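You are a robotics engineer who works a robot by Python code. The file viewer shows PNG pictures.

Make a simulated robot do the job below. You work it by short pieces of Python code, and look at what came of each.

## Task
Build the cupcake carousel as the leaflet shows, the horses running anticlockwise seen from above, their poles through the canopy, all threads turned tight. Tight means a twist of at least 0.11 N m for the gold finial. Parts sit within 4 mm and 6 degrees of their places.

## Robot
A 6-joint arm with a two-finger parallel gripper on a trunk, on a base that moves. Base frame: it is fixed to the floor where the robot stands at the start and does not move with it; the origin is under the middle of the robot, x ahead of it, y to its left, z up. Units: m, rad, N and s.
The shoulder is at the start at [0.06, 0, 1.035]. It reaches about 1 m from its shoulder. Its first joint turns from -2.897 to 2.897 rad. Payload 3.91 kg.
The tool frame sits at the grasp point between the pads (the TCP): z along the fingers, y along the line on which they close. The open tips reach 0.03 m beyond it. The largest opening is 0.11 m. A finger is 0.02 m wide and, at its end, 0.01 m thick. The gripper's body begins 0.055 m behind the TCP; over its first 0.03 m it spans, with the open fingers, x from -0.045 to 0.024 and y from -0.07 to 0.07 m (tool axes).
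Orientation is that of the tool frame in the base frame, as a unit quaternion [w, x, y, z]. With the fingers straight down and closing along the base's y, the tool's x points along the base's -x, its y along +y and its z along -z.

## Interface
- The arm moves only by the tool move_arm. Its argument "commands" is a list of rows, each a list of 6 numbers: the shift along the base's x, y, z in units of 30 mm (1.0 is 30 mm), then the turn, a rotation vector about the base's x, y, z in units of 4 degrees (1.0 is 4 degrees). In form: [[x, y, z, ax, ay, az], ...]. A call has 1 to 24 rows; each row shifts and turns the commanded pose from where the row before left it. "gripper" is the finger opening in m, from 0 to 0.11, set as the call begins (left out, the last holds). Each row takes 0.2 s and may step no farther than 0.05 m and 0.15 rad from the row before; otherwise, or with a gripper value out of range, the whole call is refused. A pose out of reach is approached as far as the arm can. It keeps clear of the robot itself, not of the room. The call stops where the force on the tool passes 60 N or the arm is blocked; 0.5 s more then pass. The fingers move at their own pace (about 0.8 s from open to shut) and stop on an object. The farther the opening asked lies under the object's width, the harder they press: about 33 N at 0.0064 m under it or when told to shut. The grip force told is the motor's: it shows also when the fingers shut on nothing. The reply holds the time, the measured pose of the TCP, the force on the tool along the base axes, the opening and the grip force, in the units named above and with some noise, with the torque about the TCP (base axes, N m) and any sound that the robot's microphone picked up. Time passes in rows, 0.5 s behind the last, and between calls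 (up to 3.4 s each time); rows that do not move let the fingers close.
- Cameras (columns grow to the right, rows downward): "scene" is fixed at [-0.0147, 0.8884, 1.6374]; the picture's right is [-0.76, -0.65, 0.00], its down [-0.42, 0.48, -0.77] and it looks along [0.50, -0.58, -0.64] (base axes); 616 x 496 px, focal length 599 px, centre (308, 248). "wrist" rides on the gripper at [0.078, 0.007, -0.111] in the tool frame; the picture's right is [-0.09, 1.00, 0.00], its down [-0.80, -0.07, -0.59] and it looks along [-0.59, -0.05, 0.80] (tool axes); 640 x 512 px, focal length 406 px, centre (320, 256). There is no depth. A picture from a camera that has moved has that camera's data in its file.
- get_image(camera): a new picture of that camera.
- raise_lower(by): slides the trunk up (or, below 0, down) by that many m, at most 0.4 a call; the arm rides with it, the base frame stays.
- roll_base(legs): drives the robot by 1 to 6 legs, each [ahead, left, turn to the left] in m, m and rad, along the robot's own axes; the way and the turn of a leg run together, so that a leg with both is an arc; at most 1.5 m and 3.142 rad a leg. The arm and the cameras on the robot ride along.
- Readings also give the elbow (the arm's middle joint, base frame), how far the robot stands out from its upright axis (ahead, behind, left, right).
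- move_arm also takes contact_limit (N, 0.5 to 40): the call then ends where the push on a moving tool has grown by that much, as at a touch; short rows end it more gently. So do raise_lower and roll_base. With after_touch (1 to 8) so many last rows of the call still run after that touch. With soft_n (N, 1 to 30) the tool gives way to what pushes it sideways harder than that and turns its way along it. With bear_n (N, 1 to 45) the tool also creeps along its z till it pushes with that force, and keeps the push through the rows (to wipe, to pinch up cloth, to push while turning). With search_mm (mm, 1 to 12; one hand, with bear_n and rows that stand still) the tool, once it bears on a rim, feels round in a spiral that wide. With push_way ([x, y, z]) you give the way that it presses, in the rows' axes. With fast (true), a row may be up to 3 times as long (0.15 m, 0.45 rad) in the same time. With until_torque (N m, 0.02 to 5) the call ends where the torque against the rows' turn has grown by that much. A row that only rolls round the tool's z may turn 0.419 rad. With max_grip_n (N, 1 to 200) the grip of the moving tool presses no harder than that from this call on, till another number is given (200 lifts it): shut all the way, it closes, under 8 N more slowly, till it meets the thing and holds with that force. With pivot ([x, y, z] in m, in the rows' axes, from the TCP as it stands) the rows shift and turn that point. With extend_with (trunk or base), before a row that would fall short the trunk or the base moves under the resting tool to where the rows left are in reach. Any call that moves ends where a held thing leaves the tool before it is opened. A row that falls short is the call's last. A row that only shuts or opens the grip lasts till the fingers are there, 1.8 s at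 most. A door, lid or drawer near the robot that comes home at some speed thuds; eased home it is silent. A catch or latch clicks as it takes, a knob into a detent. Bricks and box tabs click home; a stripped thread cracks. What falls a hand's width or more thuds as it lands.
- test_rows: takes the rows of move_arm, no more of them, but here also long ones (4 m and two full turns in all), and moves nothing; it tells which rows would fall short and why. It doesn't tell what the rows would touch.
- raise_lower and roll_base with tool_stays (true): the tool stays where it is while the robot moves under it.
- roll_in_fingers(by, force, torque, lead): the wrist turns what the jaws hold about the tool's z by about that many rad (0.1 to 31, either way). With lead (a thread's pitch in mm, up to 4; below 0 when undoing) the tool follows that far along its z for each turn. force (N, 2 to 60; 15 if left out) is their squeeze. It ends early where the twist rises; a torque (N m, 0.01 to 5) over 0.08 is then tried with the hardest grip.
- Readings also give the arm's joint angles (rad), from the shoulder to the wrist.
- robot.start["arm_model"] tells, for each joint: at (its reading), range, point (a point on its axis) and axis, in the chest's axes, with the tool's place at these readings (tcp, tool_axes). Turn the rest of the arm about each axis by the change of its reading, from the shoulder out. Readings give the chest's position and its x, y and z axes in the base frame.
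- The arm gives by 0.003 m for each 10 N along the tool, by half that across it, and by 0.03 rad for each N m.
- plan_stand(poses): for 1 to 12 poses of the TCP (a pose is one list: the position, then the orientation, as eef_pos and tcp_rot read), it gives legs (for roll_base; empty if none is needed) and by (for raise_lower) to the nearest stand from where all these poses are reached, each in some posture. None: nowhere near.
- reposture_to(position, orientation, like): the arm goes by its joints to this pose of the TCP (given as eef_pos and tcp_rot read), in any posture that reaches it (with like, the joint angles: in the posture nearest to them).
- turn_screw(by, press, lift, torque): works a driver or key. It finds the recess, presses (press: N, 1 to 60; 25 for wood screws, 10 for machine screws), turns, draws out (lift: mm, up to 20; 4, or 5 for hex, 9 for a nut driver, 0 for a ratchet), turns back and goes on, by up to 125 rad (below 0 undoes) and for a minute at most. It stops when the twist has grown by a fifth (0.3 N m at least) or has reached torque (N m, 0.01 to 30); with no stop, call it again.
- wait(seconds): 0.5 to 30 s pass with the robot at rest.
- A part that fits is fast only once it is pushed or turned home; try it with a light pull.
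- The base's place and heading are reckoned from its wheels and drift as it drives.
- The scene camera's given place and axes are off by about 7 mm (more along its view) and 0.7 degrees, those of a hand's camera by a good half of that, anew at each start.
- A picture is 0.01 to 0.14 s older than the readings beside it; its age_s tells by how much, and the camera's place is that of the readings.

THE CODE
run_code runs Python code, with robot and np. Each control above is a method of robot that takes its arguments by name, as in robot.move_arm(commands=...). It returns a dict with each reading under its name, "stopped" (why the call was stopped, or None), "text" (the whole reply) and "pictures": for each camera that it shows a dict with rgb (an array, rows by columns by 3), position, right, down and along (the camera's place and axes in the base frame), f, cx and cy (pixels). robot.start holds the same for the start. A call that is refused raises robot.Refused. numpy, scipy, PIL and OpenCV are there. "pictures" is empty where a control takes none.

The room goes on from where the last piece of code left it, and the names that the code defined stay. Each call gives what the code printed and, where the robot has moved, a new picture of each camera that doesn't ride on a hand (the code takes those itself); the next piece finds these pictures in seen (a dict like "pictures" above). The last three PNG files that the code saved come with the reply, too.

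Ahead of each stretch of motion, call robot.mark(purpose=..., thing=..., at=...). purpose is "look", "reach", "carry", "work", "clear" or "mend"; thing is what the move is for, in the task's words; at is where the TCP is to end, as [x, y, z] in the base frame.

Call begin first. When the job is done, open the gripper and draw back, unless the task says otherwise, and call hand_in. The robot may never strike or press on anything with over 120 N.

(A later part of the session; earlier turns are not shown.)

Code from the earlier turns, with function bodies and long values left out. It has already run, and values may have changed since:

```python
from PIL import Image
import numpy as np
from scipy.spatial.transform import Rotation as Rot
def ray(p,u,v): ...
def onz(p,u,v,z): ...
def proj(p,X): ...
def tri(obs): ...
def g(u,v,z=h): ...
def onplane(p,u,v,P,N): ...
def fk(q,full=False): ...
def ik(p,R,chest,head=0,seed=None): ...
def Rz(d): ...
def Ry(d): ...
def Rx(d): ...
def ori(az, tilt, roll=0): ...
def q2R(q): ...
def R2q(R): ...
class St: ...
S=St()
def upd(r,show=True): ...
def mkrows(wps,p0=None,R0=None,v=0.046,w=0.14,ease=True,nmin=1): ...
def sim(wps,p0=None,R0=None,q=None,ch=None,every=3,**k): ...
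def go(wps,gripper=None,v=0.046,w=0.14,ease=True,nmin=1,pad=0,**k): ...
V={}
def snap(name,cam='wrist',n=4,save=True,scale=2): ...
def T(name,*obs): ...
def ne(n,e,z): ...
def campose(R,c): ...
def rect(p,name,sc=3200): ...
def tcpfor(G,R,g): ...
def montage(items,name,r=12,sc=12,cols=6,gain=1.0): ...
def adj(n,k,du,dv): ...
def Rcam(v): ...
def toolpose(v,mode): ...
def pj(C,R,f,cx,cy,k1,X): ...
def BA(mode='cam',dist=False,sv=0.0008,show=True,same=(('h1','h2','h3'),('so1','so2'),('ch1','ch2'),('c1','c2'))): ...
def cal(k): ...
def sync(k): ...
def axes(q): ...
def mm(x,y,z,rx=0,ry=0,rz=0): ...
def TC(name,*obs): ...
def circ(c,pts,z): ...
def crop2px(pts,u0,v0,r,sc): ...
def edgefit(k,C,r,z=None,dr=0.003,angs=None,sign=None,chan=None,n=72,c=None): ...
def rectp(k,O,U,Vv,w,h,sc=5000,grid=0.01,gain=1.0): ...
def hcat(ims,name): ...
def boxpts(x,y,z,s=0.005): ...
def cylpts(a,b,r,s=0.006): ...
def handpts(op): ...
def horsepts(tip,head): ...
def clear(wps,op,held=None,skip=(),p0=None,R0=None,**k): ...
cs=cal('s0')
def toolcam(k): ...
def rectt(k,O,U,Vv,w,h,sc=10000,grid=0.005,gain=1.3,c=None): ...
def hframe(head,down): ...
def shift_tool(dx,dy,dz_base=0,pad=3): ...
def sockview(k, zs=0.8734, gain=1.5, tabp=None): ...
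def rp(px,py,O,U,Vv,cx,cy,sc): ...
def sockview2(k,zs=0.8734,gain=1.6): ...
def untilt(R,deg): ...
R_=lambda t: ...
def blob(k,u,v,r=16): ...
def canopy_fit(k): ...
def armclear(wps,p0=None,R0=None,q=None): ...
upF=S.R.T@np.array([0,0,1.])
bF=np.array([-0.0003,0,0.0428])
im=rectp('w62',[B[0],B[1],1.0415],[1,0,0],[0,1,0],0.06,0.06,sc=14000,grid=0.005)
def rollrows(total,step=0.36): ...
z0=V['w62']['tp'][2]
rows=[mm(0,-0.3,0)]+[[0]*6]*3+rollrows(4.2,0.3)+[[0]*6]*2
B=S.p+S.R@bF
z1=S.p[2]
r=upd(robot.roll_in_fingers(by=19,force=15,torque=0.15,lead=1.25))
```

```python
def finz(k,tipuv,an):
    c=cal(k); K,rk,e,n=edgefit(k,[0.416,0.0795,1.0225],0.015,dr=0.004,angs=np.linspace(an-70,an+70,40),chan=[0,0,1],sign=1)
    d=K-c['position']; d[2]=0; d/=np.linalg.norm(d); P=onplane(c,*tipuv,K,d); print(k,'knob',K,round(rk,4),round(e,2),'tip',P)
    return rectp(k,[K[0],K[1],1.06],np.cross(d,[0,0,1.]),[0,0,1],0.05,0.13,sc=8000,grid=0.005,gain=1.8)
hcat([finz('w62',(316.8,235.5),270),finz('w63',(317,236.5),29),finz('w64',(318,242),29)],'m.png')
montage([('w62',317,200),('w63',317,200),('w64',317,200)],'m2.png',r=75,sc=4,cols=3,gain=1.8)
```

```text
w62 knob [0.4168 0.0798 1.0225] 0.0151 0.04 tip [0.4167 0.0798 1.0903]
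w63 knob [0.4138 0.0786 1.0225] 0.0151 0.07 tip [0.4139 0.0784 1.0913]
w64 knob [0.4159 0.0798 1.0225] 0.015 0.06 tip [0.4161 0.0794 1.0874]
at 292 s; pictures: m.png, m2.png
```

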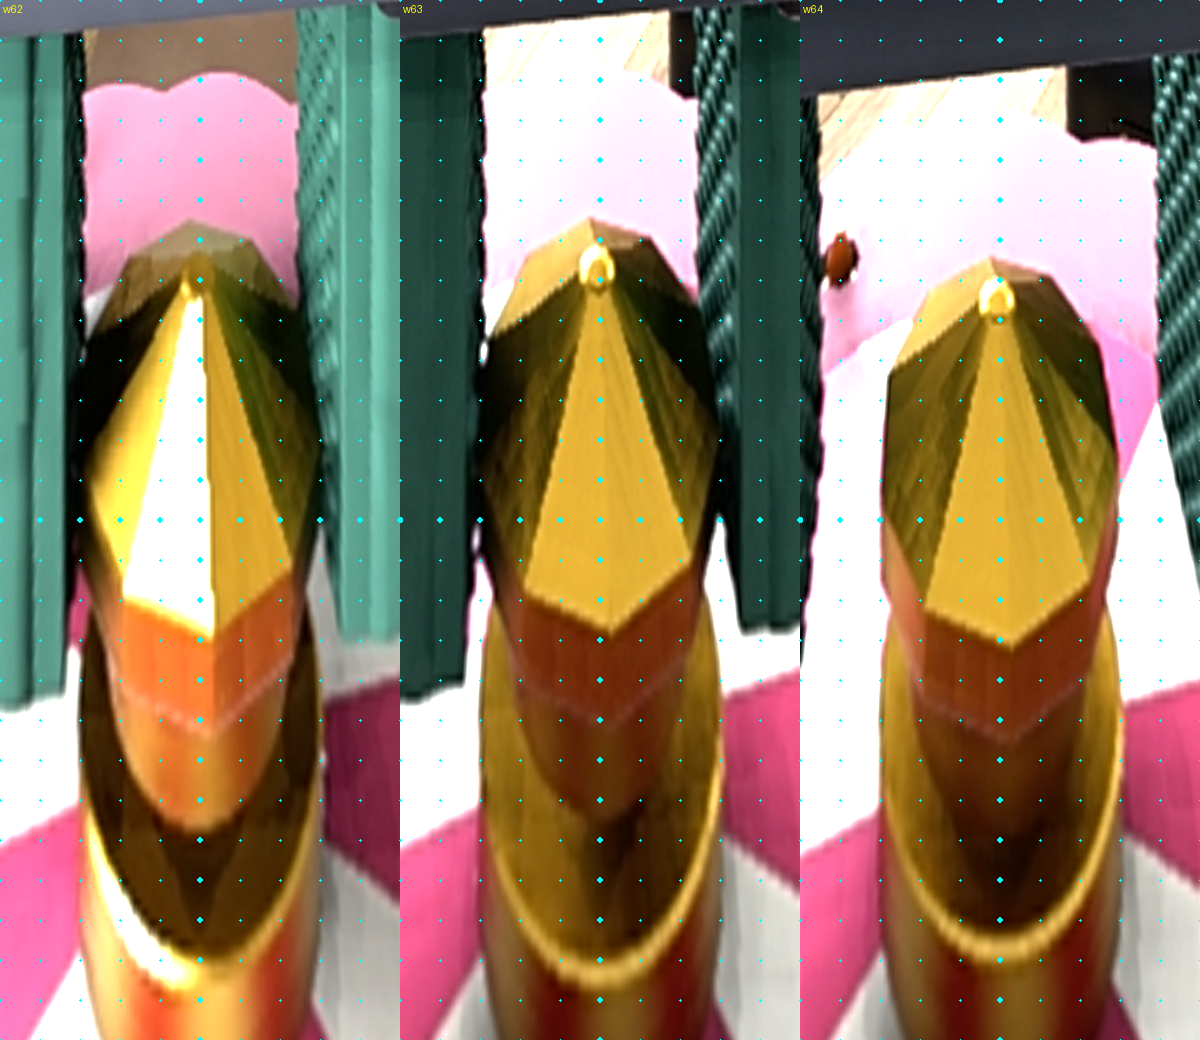

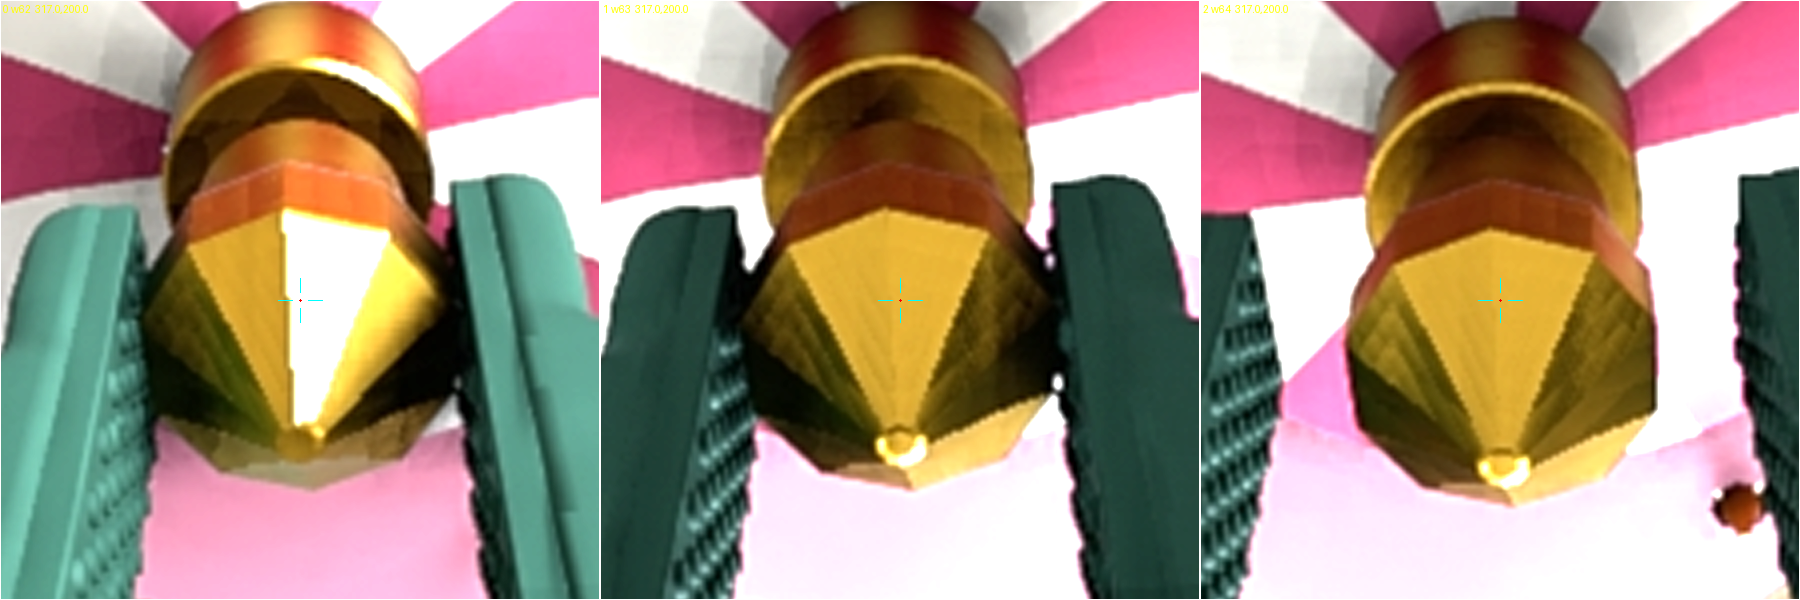

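```python
print(S.p,S.R[:,2])
rv=np.cross(S.R[:,2],[0,0,-1.]); dR=Rot.from_rotvec(rv*0.9).as_matrix()
tgt=np.array([0.416,0.0797,S.p[2]]); print((tgt-S.p)*1000)
go([(tgt,dR@S.R)],pad=2)
z1=S.p[2]
r=upd(robot.roll_in_fingers(by=31,force=15,torque=0.15,lead=1.25)); print(r['text']); print('dz mm',(S.p[2]-z1)*1000)
snap('w65',n=4); sync('w65')
snap('s65','scene',n=8,save=False); montage([('s62',421.2,183),('s65',421.2,183)],'m.png',r=30,sc=14,cols=2,gain=1.4)
```

```text
[0.4179 0.0805 1.0886] [-0.0161  0.0033 -0.9999]
[-1.9465 -0.7687  0.    ]
t 292.6 p [0.4118 0.0787 1.0886] z [ 0.0019  0.0005 -1.    ] x [0.874  0.4859 0.0019] F [-0.3, -0.1, -0.4] T [0.03, -0.01, -0.03] open 0.045 0.0 q [0.017, 0.197, 0.0, 1.937, -0.002, 1.005, 2.62] stop None
   err mm [-4.2 -1.   0. ] deg [ 0.01 -0.2  -0.01]
t 316.0 p [0.416  0.0792 1.086 ] z [-0.0058 -0.0044 -1.    ] x [-0.7834  0.6215  0.0018] F [0.1, 1.1, 0.3] T [0.01, 0.01, -0.01] open 0.0449 0.1 q [0.016, 0.208, 0.0, 1.929, -0.002, 1.011, 0.66] stop the twist at the wrist rose to the torque asked for
time_s: 316.0
eef_pos: [0.416, 0.0792, 1.086]
tcp_rot: [-0.002, 0.329, 0.944, -0.003]
contact_force: [0.1, 1.1, 0.3]
mean force: [-0.32, -0.02, 0.19]
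torque: [0.01, 0.01, -0.01]
opening: 0.0449
grasp_force: 0.1
joint angles: [0.016, 0.208, 0.0, 1.929, -0.002, 1.011, 0.66]
elbow: [0.1395, 0.1489, 1.5271]
trunk travel left (down, up): [-0.511, 0.029]
robot x, y, heading: [0.04, 0.1429, 0.001]
stands out: [0.429, 0.28, 0.28, 0.28]
chest position: [0.0402, 0.1483, 1.0968]
chest axes: [[1.0, 0.0036, -0.0003], [-0.0036, 1.0, 0.0001], [0.0003, -0.0001, 1.0]]
fingers rolled: 1.92
strokes: 3
stopped: the twist at the wrist rose to the torque asked for
dz mm -2.5999999999999357
at 316 s; pictures: scene, w65.png, m.png
```

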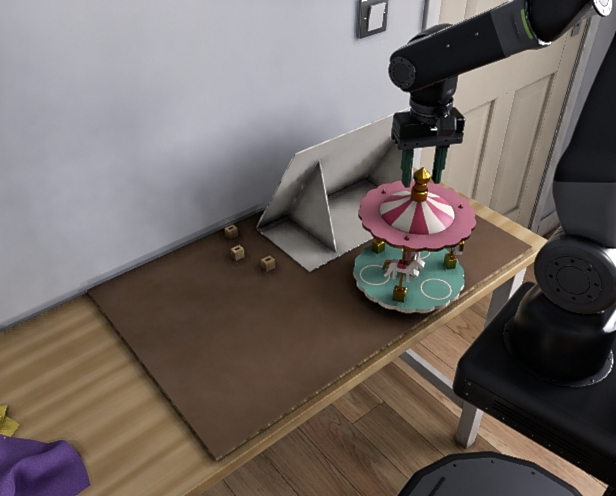

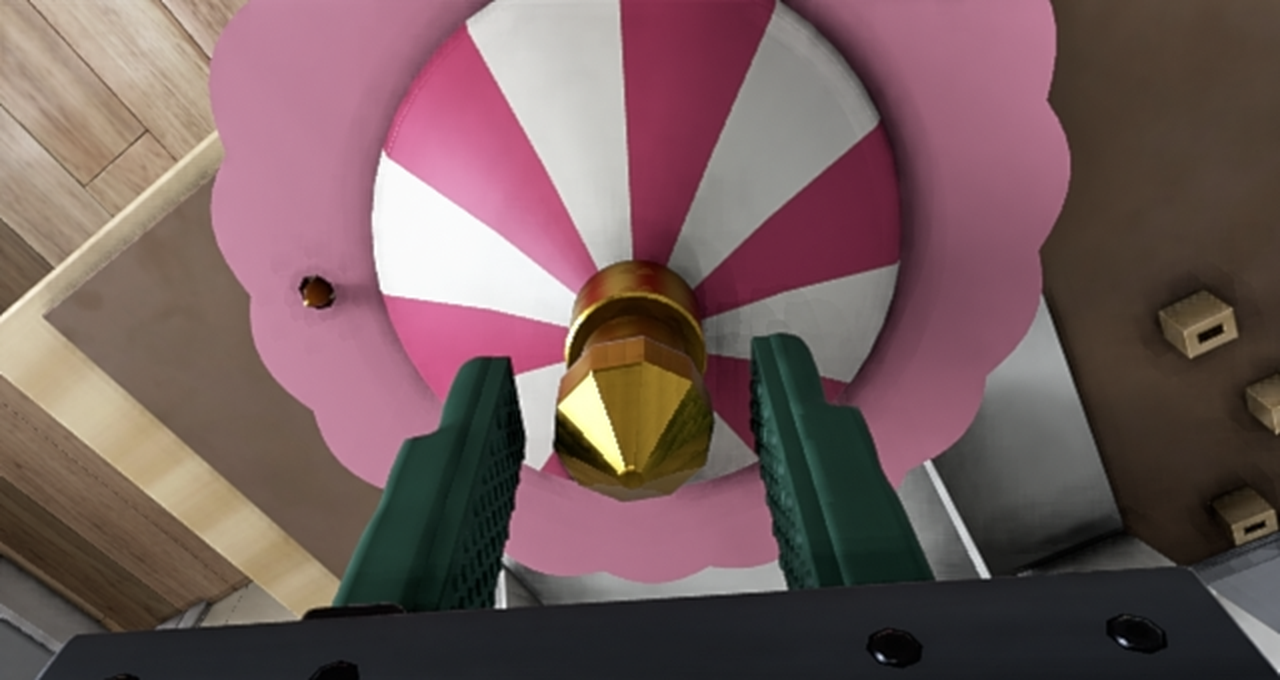

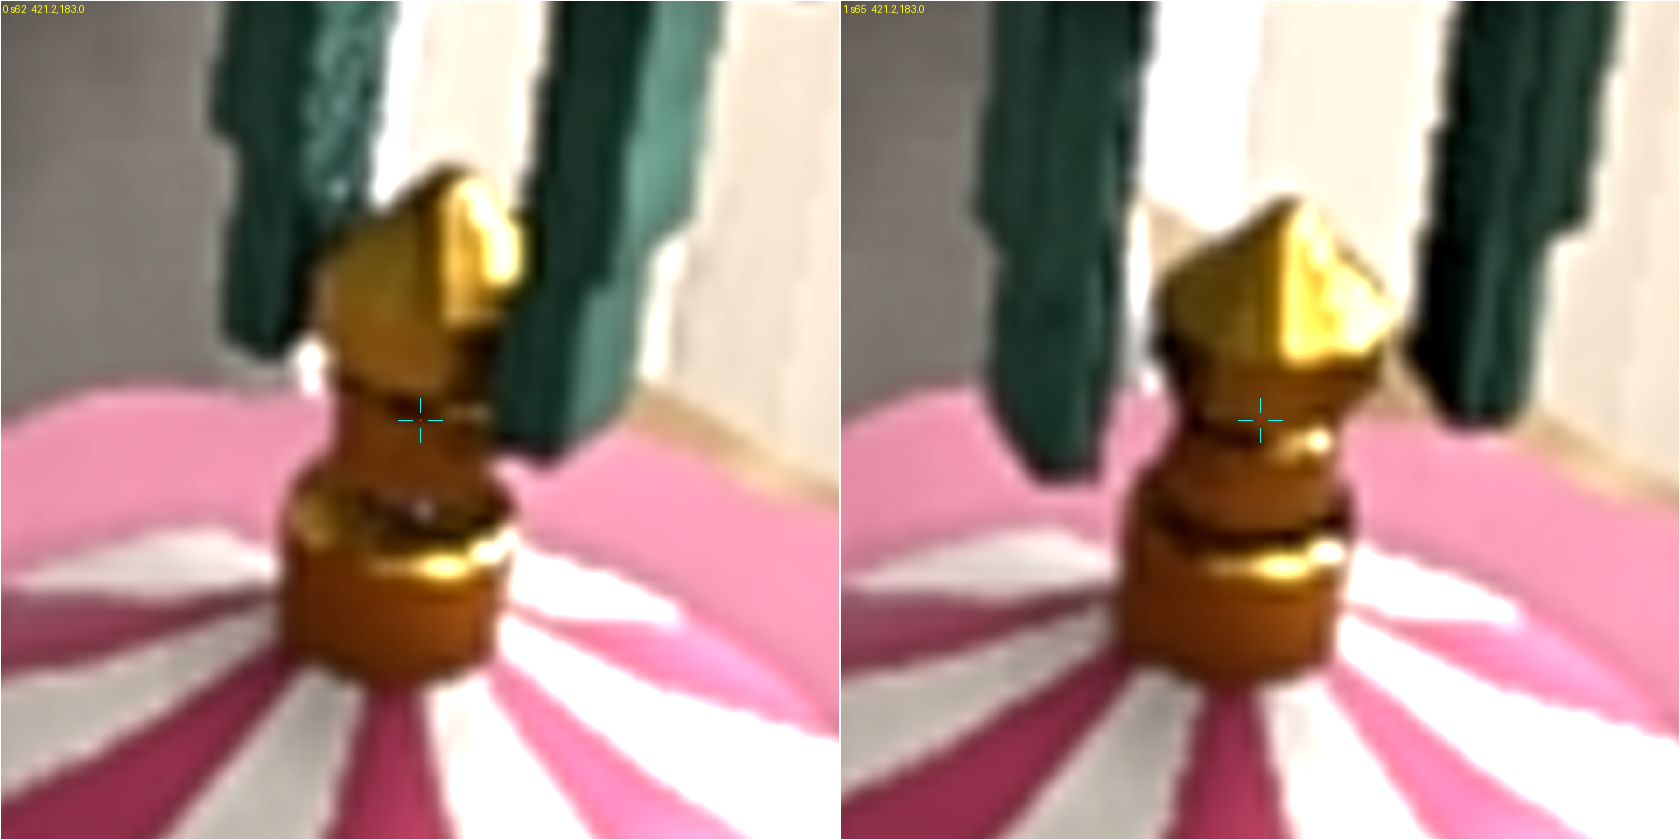

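```python
az=np.degrees(np.arctan2(S.R[1,0],S.R[0,0])); print(az,S.p)
im=finz('w65',(315.3,239),az)
hcat([rectt('w65',[0,0,S.p[2]-1.0725],[0,1,0],[1,0,0],0.05,0.05,sc=18000,gain=1.6),im],'m.png')
for uv in ((421.2+(455-420)/14,183+(168-420)/14),(421.2+(1298-840-420)/14,183+(202-420)/14)): print(onplane(cs,*uv,np.array([0.4159,0.0794,0]),np.array([0.46,-0.88,0])))
```

```text
141.5451988543663 [0.4169 0.079  1.0859]
w65 knob [0.4172 0.0787 1.0225] 0.0149 0.04 tip [0.4168 0.0782 1.0855]
[0.4159 0.0794 1.0932]
[0.4151 0.079  1.0884]
at 316 s; pictures: m.png
```

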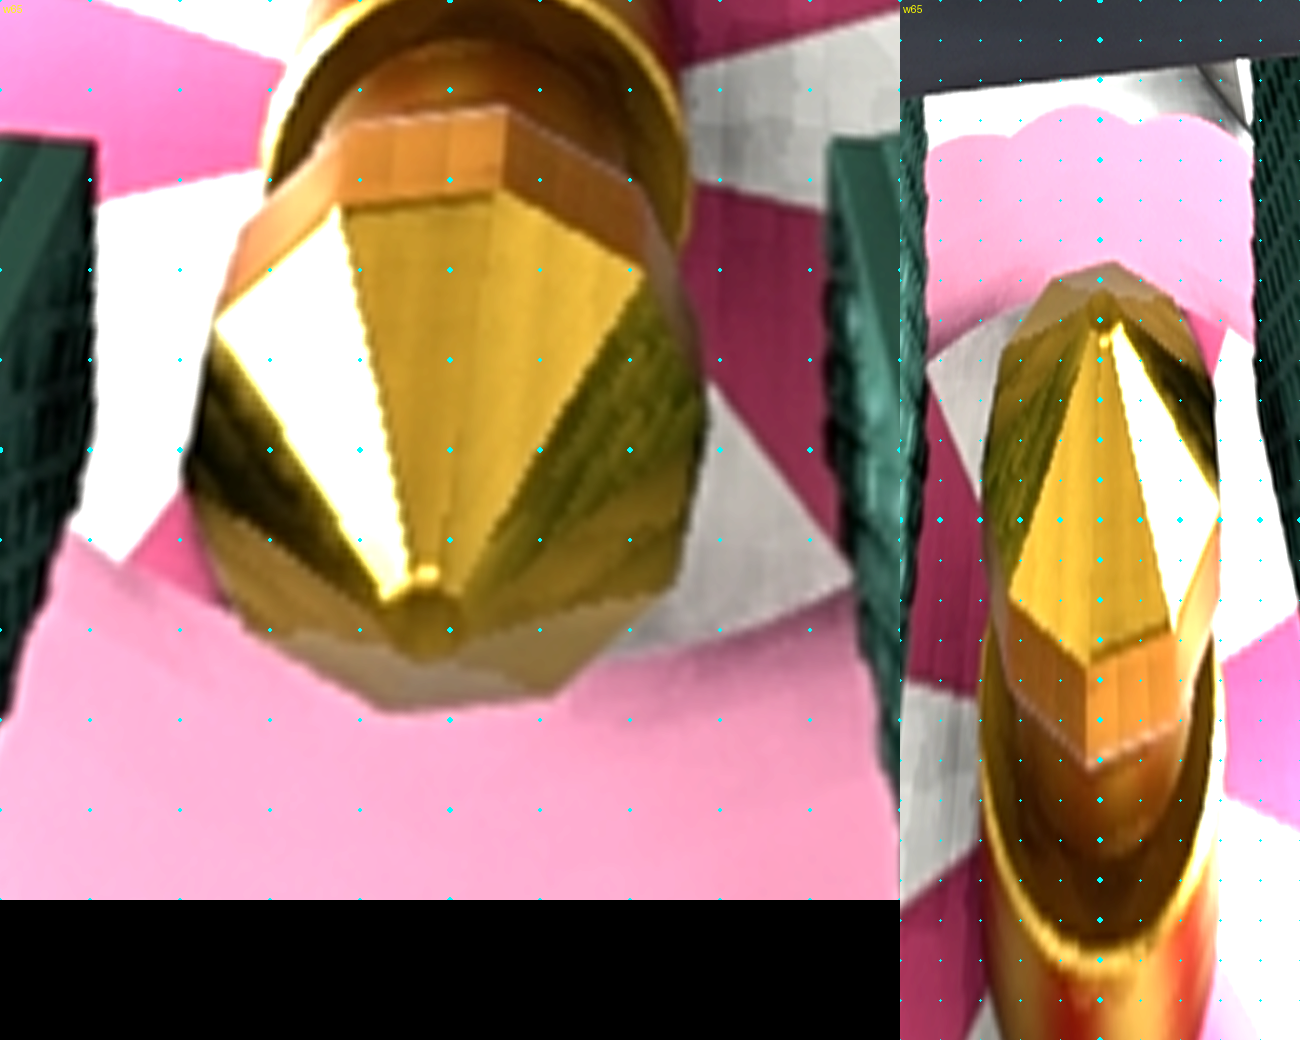

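```python
def meanw(n=5):
    T_=[];F_=[]
    for i in range(n):
        r=robot.wait(seconds=0.5); T_.append(r['torque']); F_.append(r['mean force'])
    upd(r,show=False); print('  torque',np.mean(T_,0).round(3),'+-',np.std(T_,0).round(3),'force',np.mean(F_,0).round(2),'j7',r['joint angles'][6])
    return np.mean(T_,0)
robot.mark(purpose='work',thing='gold finial',at=S.p.tolist())
upd(robot.move_arm(commands=rollrows(np.radians(12),0.11),gripper=0.036),show=False)
T0=meanw(4)
r=upd(robot.move_arm(commands=[[0]*6]*3,gripper=0.0))
T1=meanw(4)
r=upd(robot.move_arm(commands=rollrows(0.30,0.0125),until_torque=0.14)); print(r['text'])
T2=meanw(5)
snap('w66',n=3,save=False); sync('w66'); rectt('w66',[0,0,S.p[2]-1.0725],[0,1,0],[1,0,0],0.05,0.05,sc=14000,gain=1.6).save('m.png')
```

```text
torque [-0.02   0.005  0.005] +- [0.025 0.026 0.015] force [-0.02 -0.06 -0.25] j7 0.871
t 320.2 p [0.4159 0.079  1.0861] z [-0.0071 -0.0011 -1.    ] x [-0.6352  0.7724  0.0037] F [-2.4, -0.6, -0.7] T [0.01, 0.02, 0.02] open 0.0286 33.4 q [0.017, 0.209, 0.0, 1.927, 0.0, 1.014, 0.867] stop None
  torque [0.02  0.025 0.   ] +- [0.021 0.017 0.02 ] force [-2.3  -1.03  0.17] j7 0.867
t 323.1 p [0.4158 0.079  1.0861] z [-0.0044 -0.0046 -1.    ] x [-0.6303  0.7763 -0.0008] F [-0.6, 0.5, 0.2] T [0.07, -0.02, -0.1] open 0.0286 33.1 q [0.016, 0.208, 0.0, 1.93, -0.005, 1.009, 0.88] stop stopped in row 2: the torque grew by the amount asked; the commanded pose is now the measured one
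time_s: 323.1
eef_pos: [0.4158, 0.079, 1.0861]
tcp_rot: [-0.001, 0.43, 0.903, -0.003]
contact_force: [-0.6, 0.5, 0.2]
torque: [0.07, -0.02, -0.1]
opening: 0.0286
grasp_force: 33.1
joint angles: [0.016, 0.208, 0.0, 1.93, -0.005, 1.009, 0.88]
elbow: [0.1407, 0.1477, 1.5263]
joints allow a turn about the tool's z of: [2.094, -3.84]
trunk travel left (down, up): [-0.511, 0.029]
robot x, y, heading: [0.04, 0.1429, 0.001]
stands out: [0.434, 0.28, 0.28, 0.28]
chest position: [0.04, 0.1483, 1.0968]
chest axes: [[1.0, 0.0036, -0.0001], [-0.0036, 1.0, 0.0001], [0.0001, -0.0001, 1.0]]
stopped in row 2: the torque grew by the amount asked; the commanded pose is now the measured one
  torque [ 0.036  0.012 -0.126] +- [0.022 0.012 0.027] force [-1.07  0.24  0.52] j7 0.88
at 326 s; pictures: scene, m.png
```

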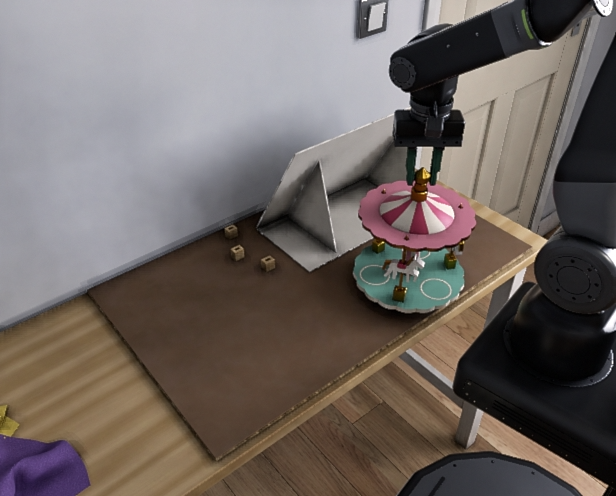

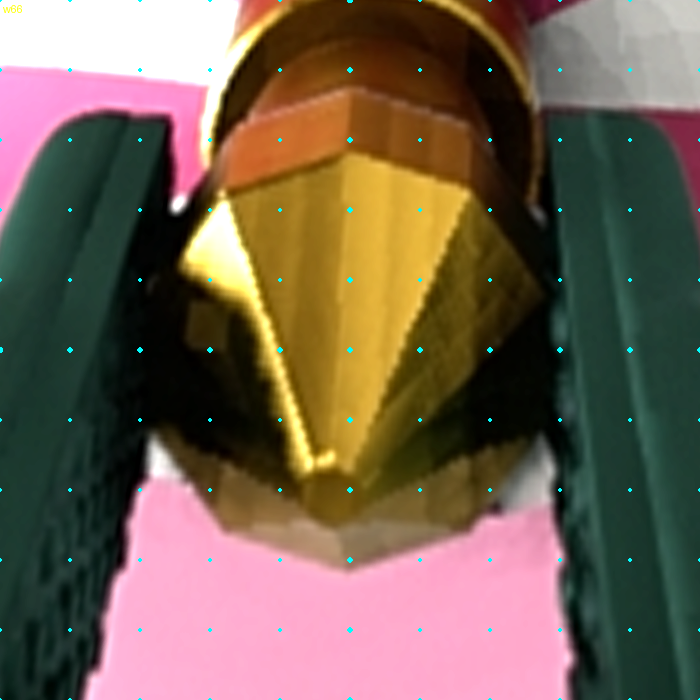

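```python
T=[]
for i in range(10):
    r=robot.wait(seconds=0.5)
    T.append(r['torque'])
T=np.array(T); print(T[:,2], T.mean(0), T.std(0))
print(r['text'])
```

```text
[-0.12 -0.1  -0.11 -0.11 -0.1  -0.12 -0.13 -0.1  -0.1  -0.14] [ 0.021  0.009 -0.113] [0.0247 0.007  0.0135]
time_s: 330.7
eef_pos: [0.4158, 0.079, 1.0861]
tcp_rot: [-0.001, 0.43, 0.903, -0.003]
contact_force: [-0.7, 0.0, 0.5]
mean force: [-1.36, 0.16, 0.43]
torque: [-0.01, 0.02, -0.14]
opening: 0.0286
grasp_force: 33.3
joint angles: [0.016, 0.208, 0.0, 1.93, -0.005, 1.007, 0.878]
elbow: [0.1407, 0.1477, 1.5263]
trunk travel left (down, up): [-0.511, 0.029]
robot x, y, heading: [0.0399, 0.1429, 0.001]
stands out: [0.434, 0.28, 0.28, 0.28]
chest position: [0.04, 0.1483, 1.0968]
chest axes: [[1.0, 0.0036, -0.0002], [-0.0036, 1.0, 0.0001], [0.0002, -0.0001, 1.0]]
at 331 s; pictures: scene
```

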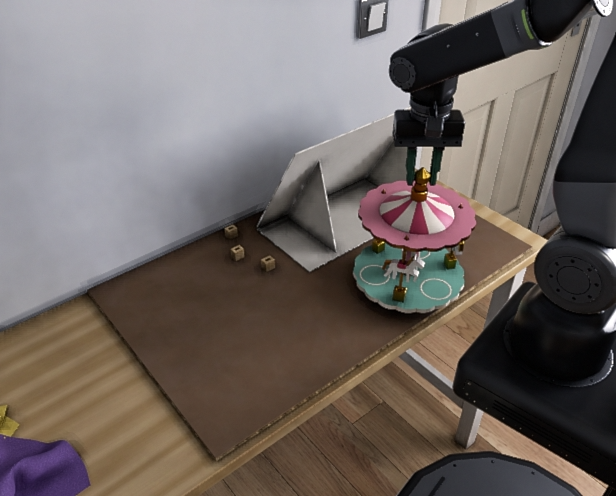

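```python
robot.mark(purpose='work',thing='gold finial',at=[0.416,0.079,1.086])
rows=rollrows(0.02,0.004)
print(rows)
r=robot.move_arm(commands=rows,until_torque=0.04)
upd(r)
print(r['text'])
T=[]
for i in range(6):
    r=robot.wait(seconds=0.5)
    T.append(r['torque'])
T=np.array(T); print(T[:,2], T.mean(0))
```

```text
[[0, 0, 0, np.float64(-0.0004080821796859885), np.float64(-0.00026770118469835363), np.float64(-0.057293700831959525)], [0, 0, 0, np.float64(-0.0004080821796859885), np.float64(-0.00026770118469835363), np.float64(-0.057293700831959525)], [0, 0, 0, np.float64(-0.0004080821796859885), np.float64(-0.00026770118469835363), np.float64(-0.057293700831959525)], [0, 0, 0, np.float64(-0.0004080821796859885), np.float64(-0.00026770118469835363), np.float64(-0.057293700831959525)], [0, 0, 0, np.float64(-0.0004080821796859885), np.float64(-0.00026770118469835363), np.float64(-0.057293700831959525)]]
t 331.9 p [0.4159 0.079  1.0861] z [-0.0035 -0.0027 -1.    ] x [-0.6289  0.7775  0.0001] F [-1.0, 0.1, 0.7] T [0.0, 0.02, 0.02] open 0.0286 32.9 q [0.016, 0.208, 0.0, 1.93, -0.005, 1.007, 0.881] stop stopped in row 4: the torque grew by the amount asked; the commanded pose is now the measured one
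time_s: 331.9
eef_pos: [0.4159, 0.079, 1.0861]
tcp_rot: [-0.001, 0.431, 0.903, -0.002]
contact_force: [-1.0, 0.1, 0.7]
torque: [0.0, 0.02, 0.02]
opening: 0.0286
grasp_force: 32.9
joint angles: [0.016, 0.208, 0.0, 1.93, -0.005, 1.007, 0.881]
elbow: [0.1407, 0.1477, 1.5263]
joints allow a turn about the tool's z of: [2.094, -3.84]
trunk travel left (down, up): [-0.511, 0.029]
robot x, y, heading: [0.04, 0.1429, 0.001]
stands out: [0.434, 0.28, 0.28, 0.28]
chest position: [0.04, 0.1483, 1.0968]
chest axes: [[1.0, 0.0036, -0.0002], [-0.0036, 1.0, 0.0001], [0.0002, -0.0001, 1.0]]
stopped in row 4: the torque grew by the amount asked; the commanded pose is now the measured one
[ 0.03  0.04 -0.01 -0.03  0.04 -0.01] [0.0033 0.0133 0.01  ]
at 335 s; pictures: scene
```

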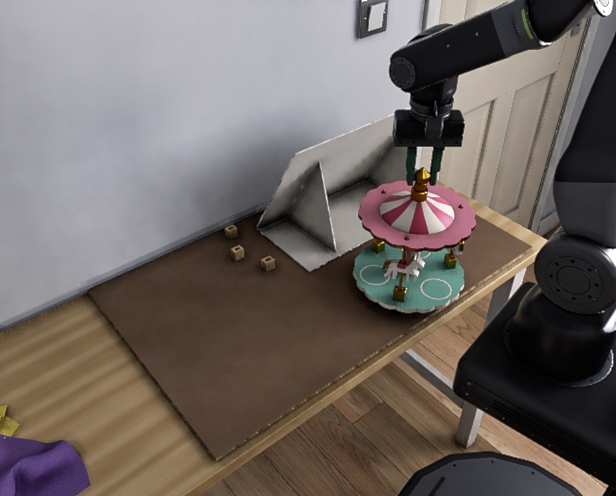

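```python
robot.mark(purpose='work',thing='gold finial',at=[0.416,0.079,1.086])
def tz(n=6):
    T=[];Q=[]
    for i in range(n):
        r=robot.wait(seconds=0.5); T.append(r['torque']); Q.append(r['joint angles'][6] if 'joint angles' in r else np.nan)
    return np.mean(T,0), np.mean(Q), r
print(list(r.keys()))
tot=0
for k in range(4):
    r=robot.move_arm(commands=rollrows(0.0025,0.0025)+[[0]*6])
    tot+=0.0025
    t,q,r2=tz(4)
    print(k,tot,r['stopped'],r['torque'],t,q, r2['tcp_rot'], [l for l in r['text'].split('\n') if 'sound' in l or 'heard' in l])
    if abs(t[2])>=0.135: break
upd(r2)
```

```text
['stopped', 'text', 'time_s', 'eef_pos', 'tcp_rot', 'contact_force', 'mean force', 'torque', 'opening', 'grasp_force', 'joint angles', 'elbow', 'trunk travel left (down, up)', 'robot x, y, heading', 'stands out', 'chest position', 'chest axes', 'pictures']
0 0.0025 None [-0.01, 0.02, 0.0] [0.0075 0.015  0.025 ] 0.881 [-0.001, 0.431, 0.903, -0.002] []
1 0.005 None [0.01, -0.02, 0.01] [0.0125 0.005  0.02  ] 0.881 [-0.001, 0.431, 0.903, -0.002] []
2 0.0075 None [0.04, -0.02, 0.18] [0.0175 0.0025 0.1725] 0.885 [-0.002, 0.433, 0.901, -0.002] []
t 342.4 p [0.4159 0.079  1.0861] z [-0.0053 -0.0019 -1.    ] x [-0.6248  0.7808  0.0019] F [-1.1, 0.4, 1.1] T [0.04, -0.02, 0.16] open 0.0286 32.4 q [0.016, 0.208, 0.0, 1.93, -0.005, 1.007, 0.885] stop None
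at 342 s; pictures: scene
```

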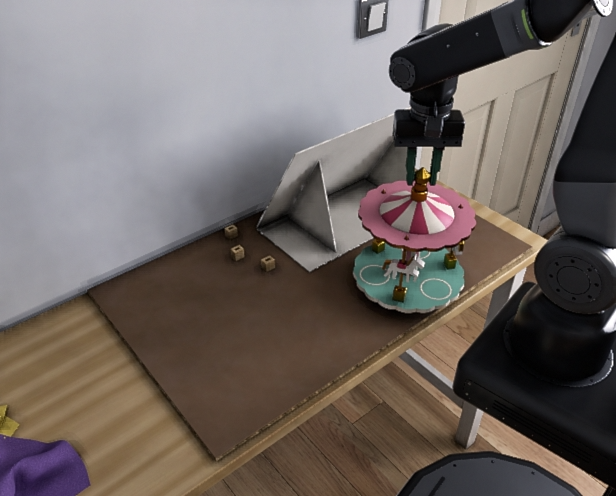

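```python
p=np.array(S.p)
wps=[(p+[0,0,0.07],None),(np.array([0.40,0.25,1.22]),None)]
rows=mkrows(wps)
rows=rows[0] if isinstance(rows,tuple) else rows
print(np.round(rows,2))
print(robot.test_rows(commands=[list(map(float,x)) for x in rows])['text'])
```

```text
[[ 0.    0.    0.55  0.    0.    0.  ]
 [ 0.    0.    1.1   0.    0.    0.  ]
 [-0.02  0.26  1.31  0.    0.    0.  ]
 [-0.11  1.13  0.76  0.    0.    0.  ]
 [-0.12  1.31  0.42  0.    0.    0.  ]
 [-0.13  1.35  0.23  0.    0.    0.  ]
 [-0.1   1.1   0.08  0.    0.    0.  ]
 [-0.05  0.55  0.01  0.    0.    0.  ]]
every row is in reach
at 342 s; pictures: scene
```

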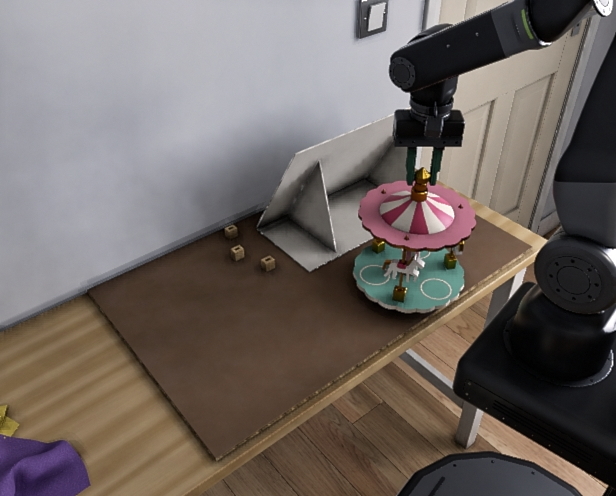

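```python
robot.mark(purpose='clear',thing='gold finial',at=[0.40,0.25,1.22])
r=robot.move_arm(commands=[[0]*6]*3+[list(map(float,x)) for x in rows],gripper=0.06)
upd(r)
print(r['text'])
from PIL import Image
w=robot.get_image(camera='wrist')['pictures']['wrist']
Image.fromarray(w['rgb']).resize((1280,1024),Image.LANCZOS).save('final_wrist.png')
acc=np.mean([robot.get_image(camera='scene')['pictures']['scene']['rgb'].astype(float) for _ in range(6)],0)
Image.fromarray(acc.astype(np.uint8)).crop((330,150,500,330)).resize((1020,1080),Image.LANCZOS).save('final_scene.png')
```

```text
t 345.9 p [0.3982 0.2514 1.2213] z [-0.0053 -0.0063 -1.    ] x [-0.6248  0.7808 -0.0017] F [0.8, -0.4, -0.9] T [0.03, 0.0, -0.01] open 0.0593 0.0 q [-0.536, 0.024, 0.0, 1.686, -0.002, 1.436, 1.435] stop None
time_s: 345.9
eef_pos: [0.3982, 0.2514, 1.2213]
tcp_rot: [-0.001, 0.433, 0.901, -0.004]
contact_force: [0.8, -0.4, -0.9]
torque: [0.03, 0.0, -0.01]
opening: 0.0593
grasp_force: 0.0
joint angles: [-0.536, 0.024, 0.0, 1.686, -0.002, 1.436, 1.435]
elbow: [0.0687, 0.1277, 1.5254]
joints allow a turn about the tool's z of: [1.571, -4.363]
trunk travel left (down, up): [-0.511, 0.029]
robot x, y, heading: [0.0399, 0.1429, 0.001]
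stands out: [0.419, 0.28, 0.28, 0.28]
chest position: [0.0399, 0.1486, 1.0968]
chest axes: [[1.0, 0.0036, 0.0], [-0.0036, 1.0, -0.0002], [0.0, 0.0002, 1.0]]
at 346 s; pictures: scene, final_wrist.png, final_scene.png
```

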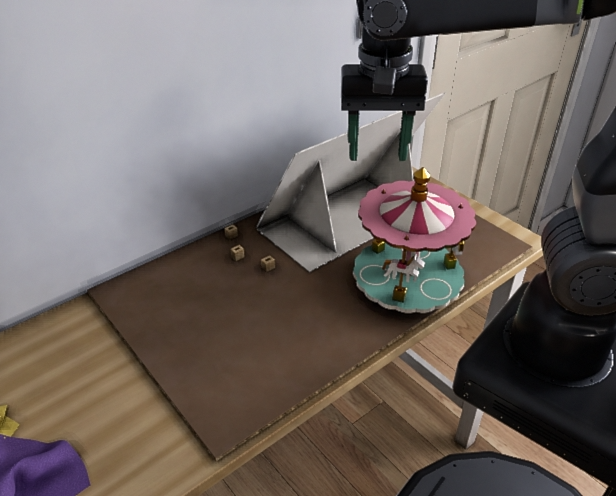

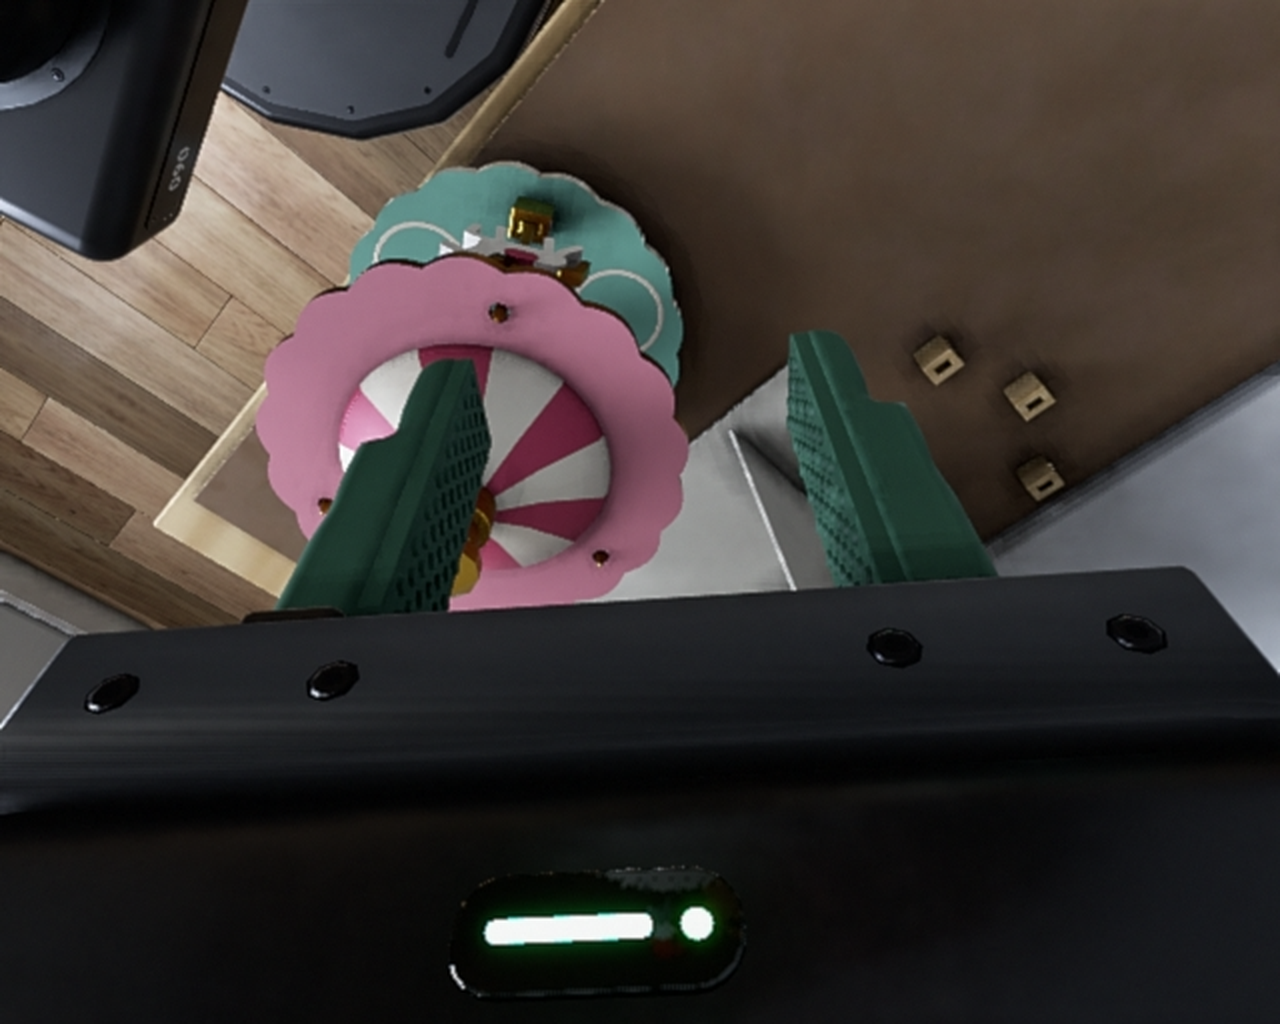

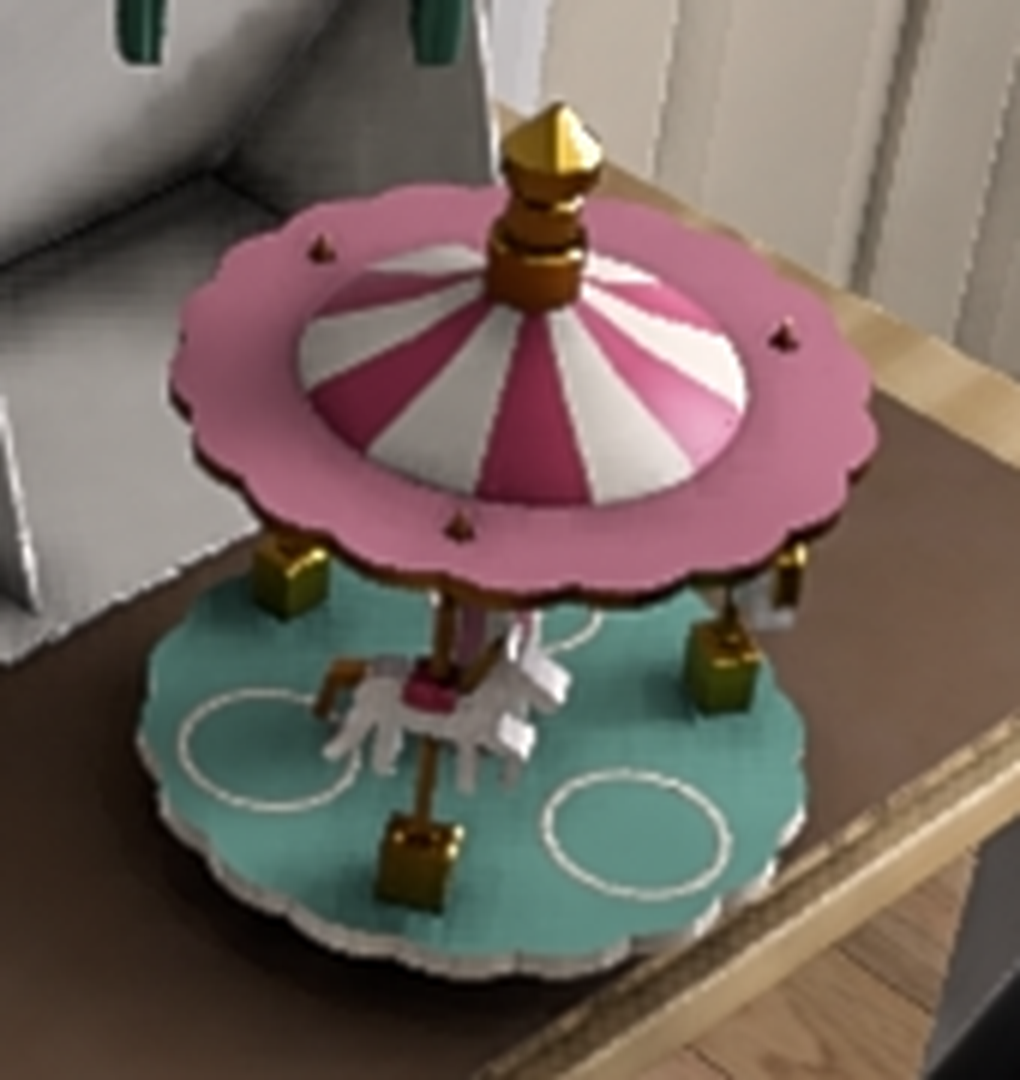

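Request:
hand_in()

```text
Handed in.
```

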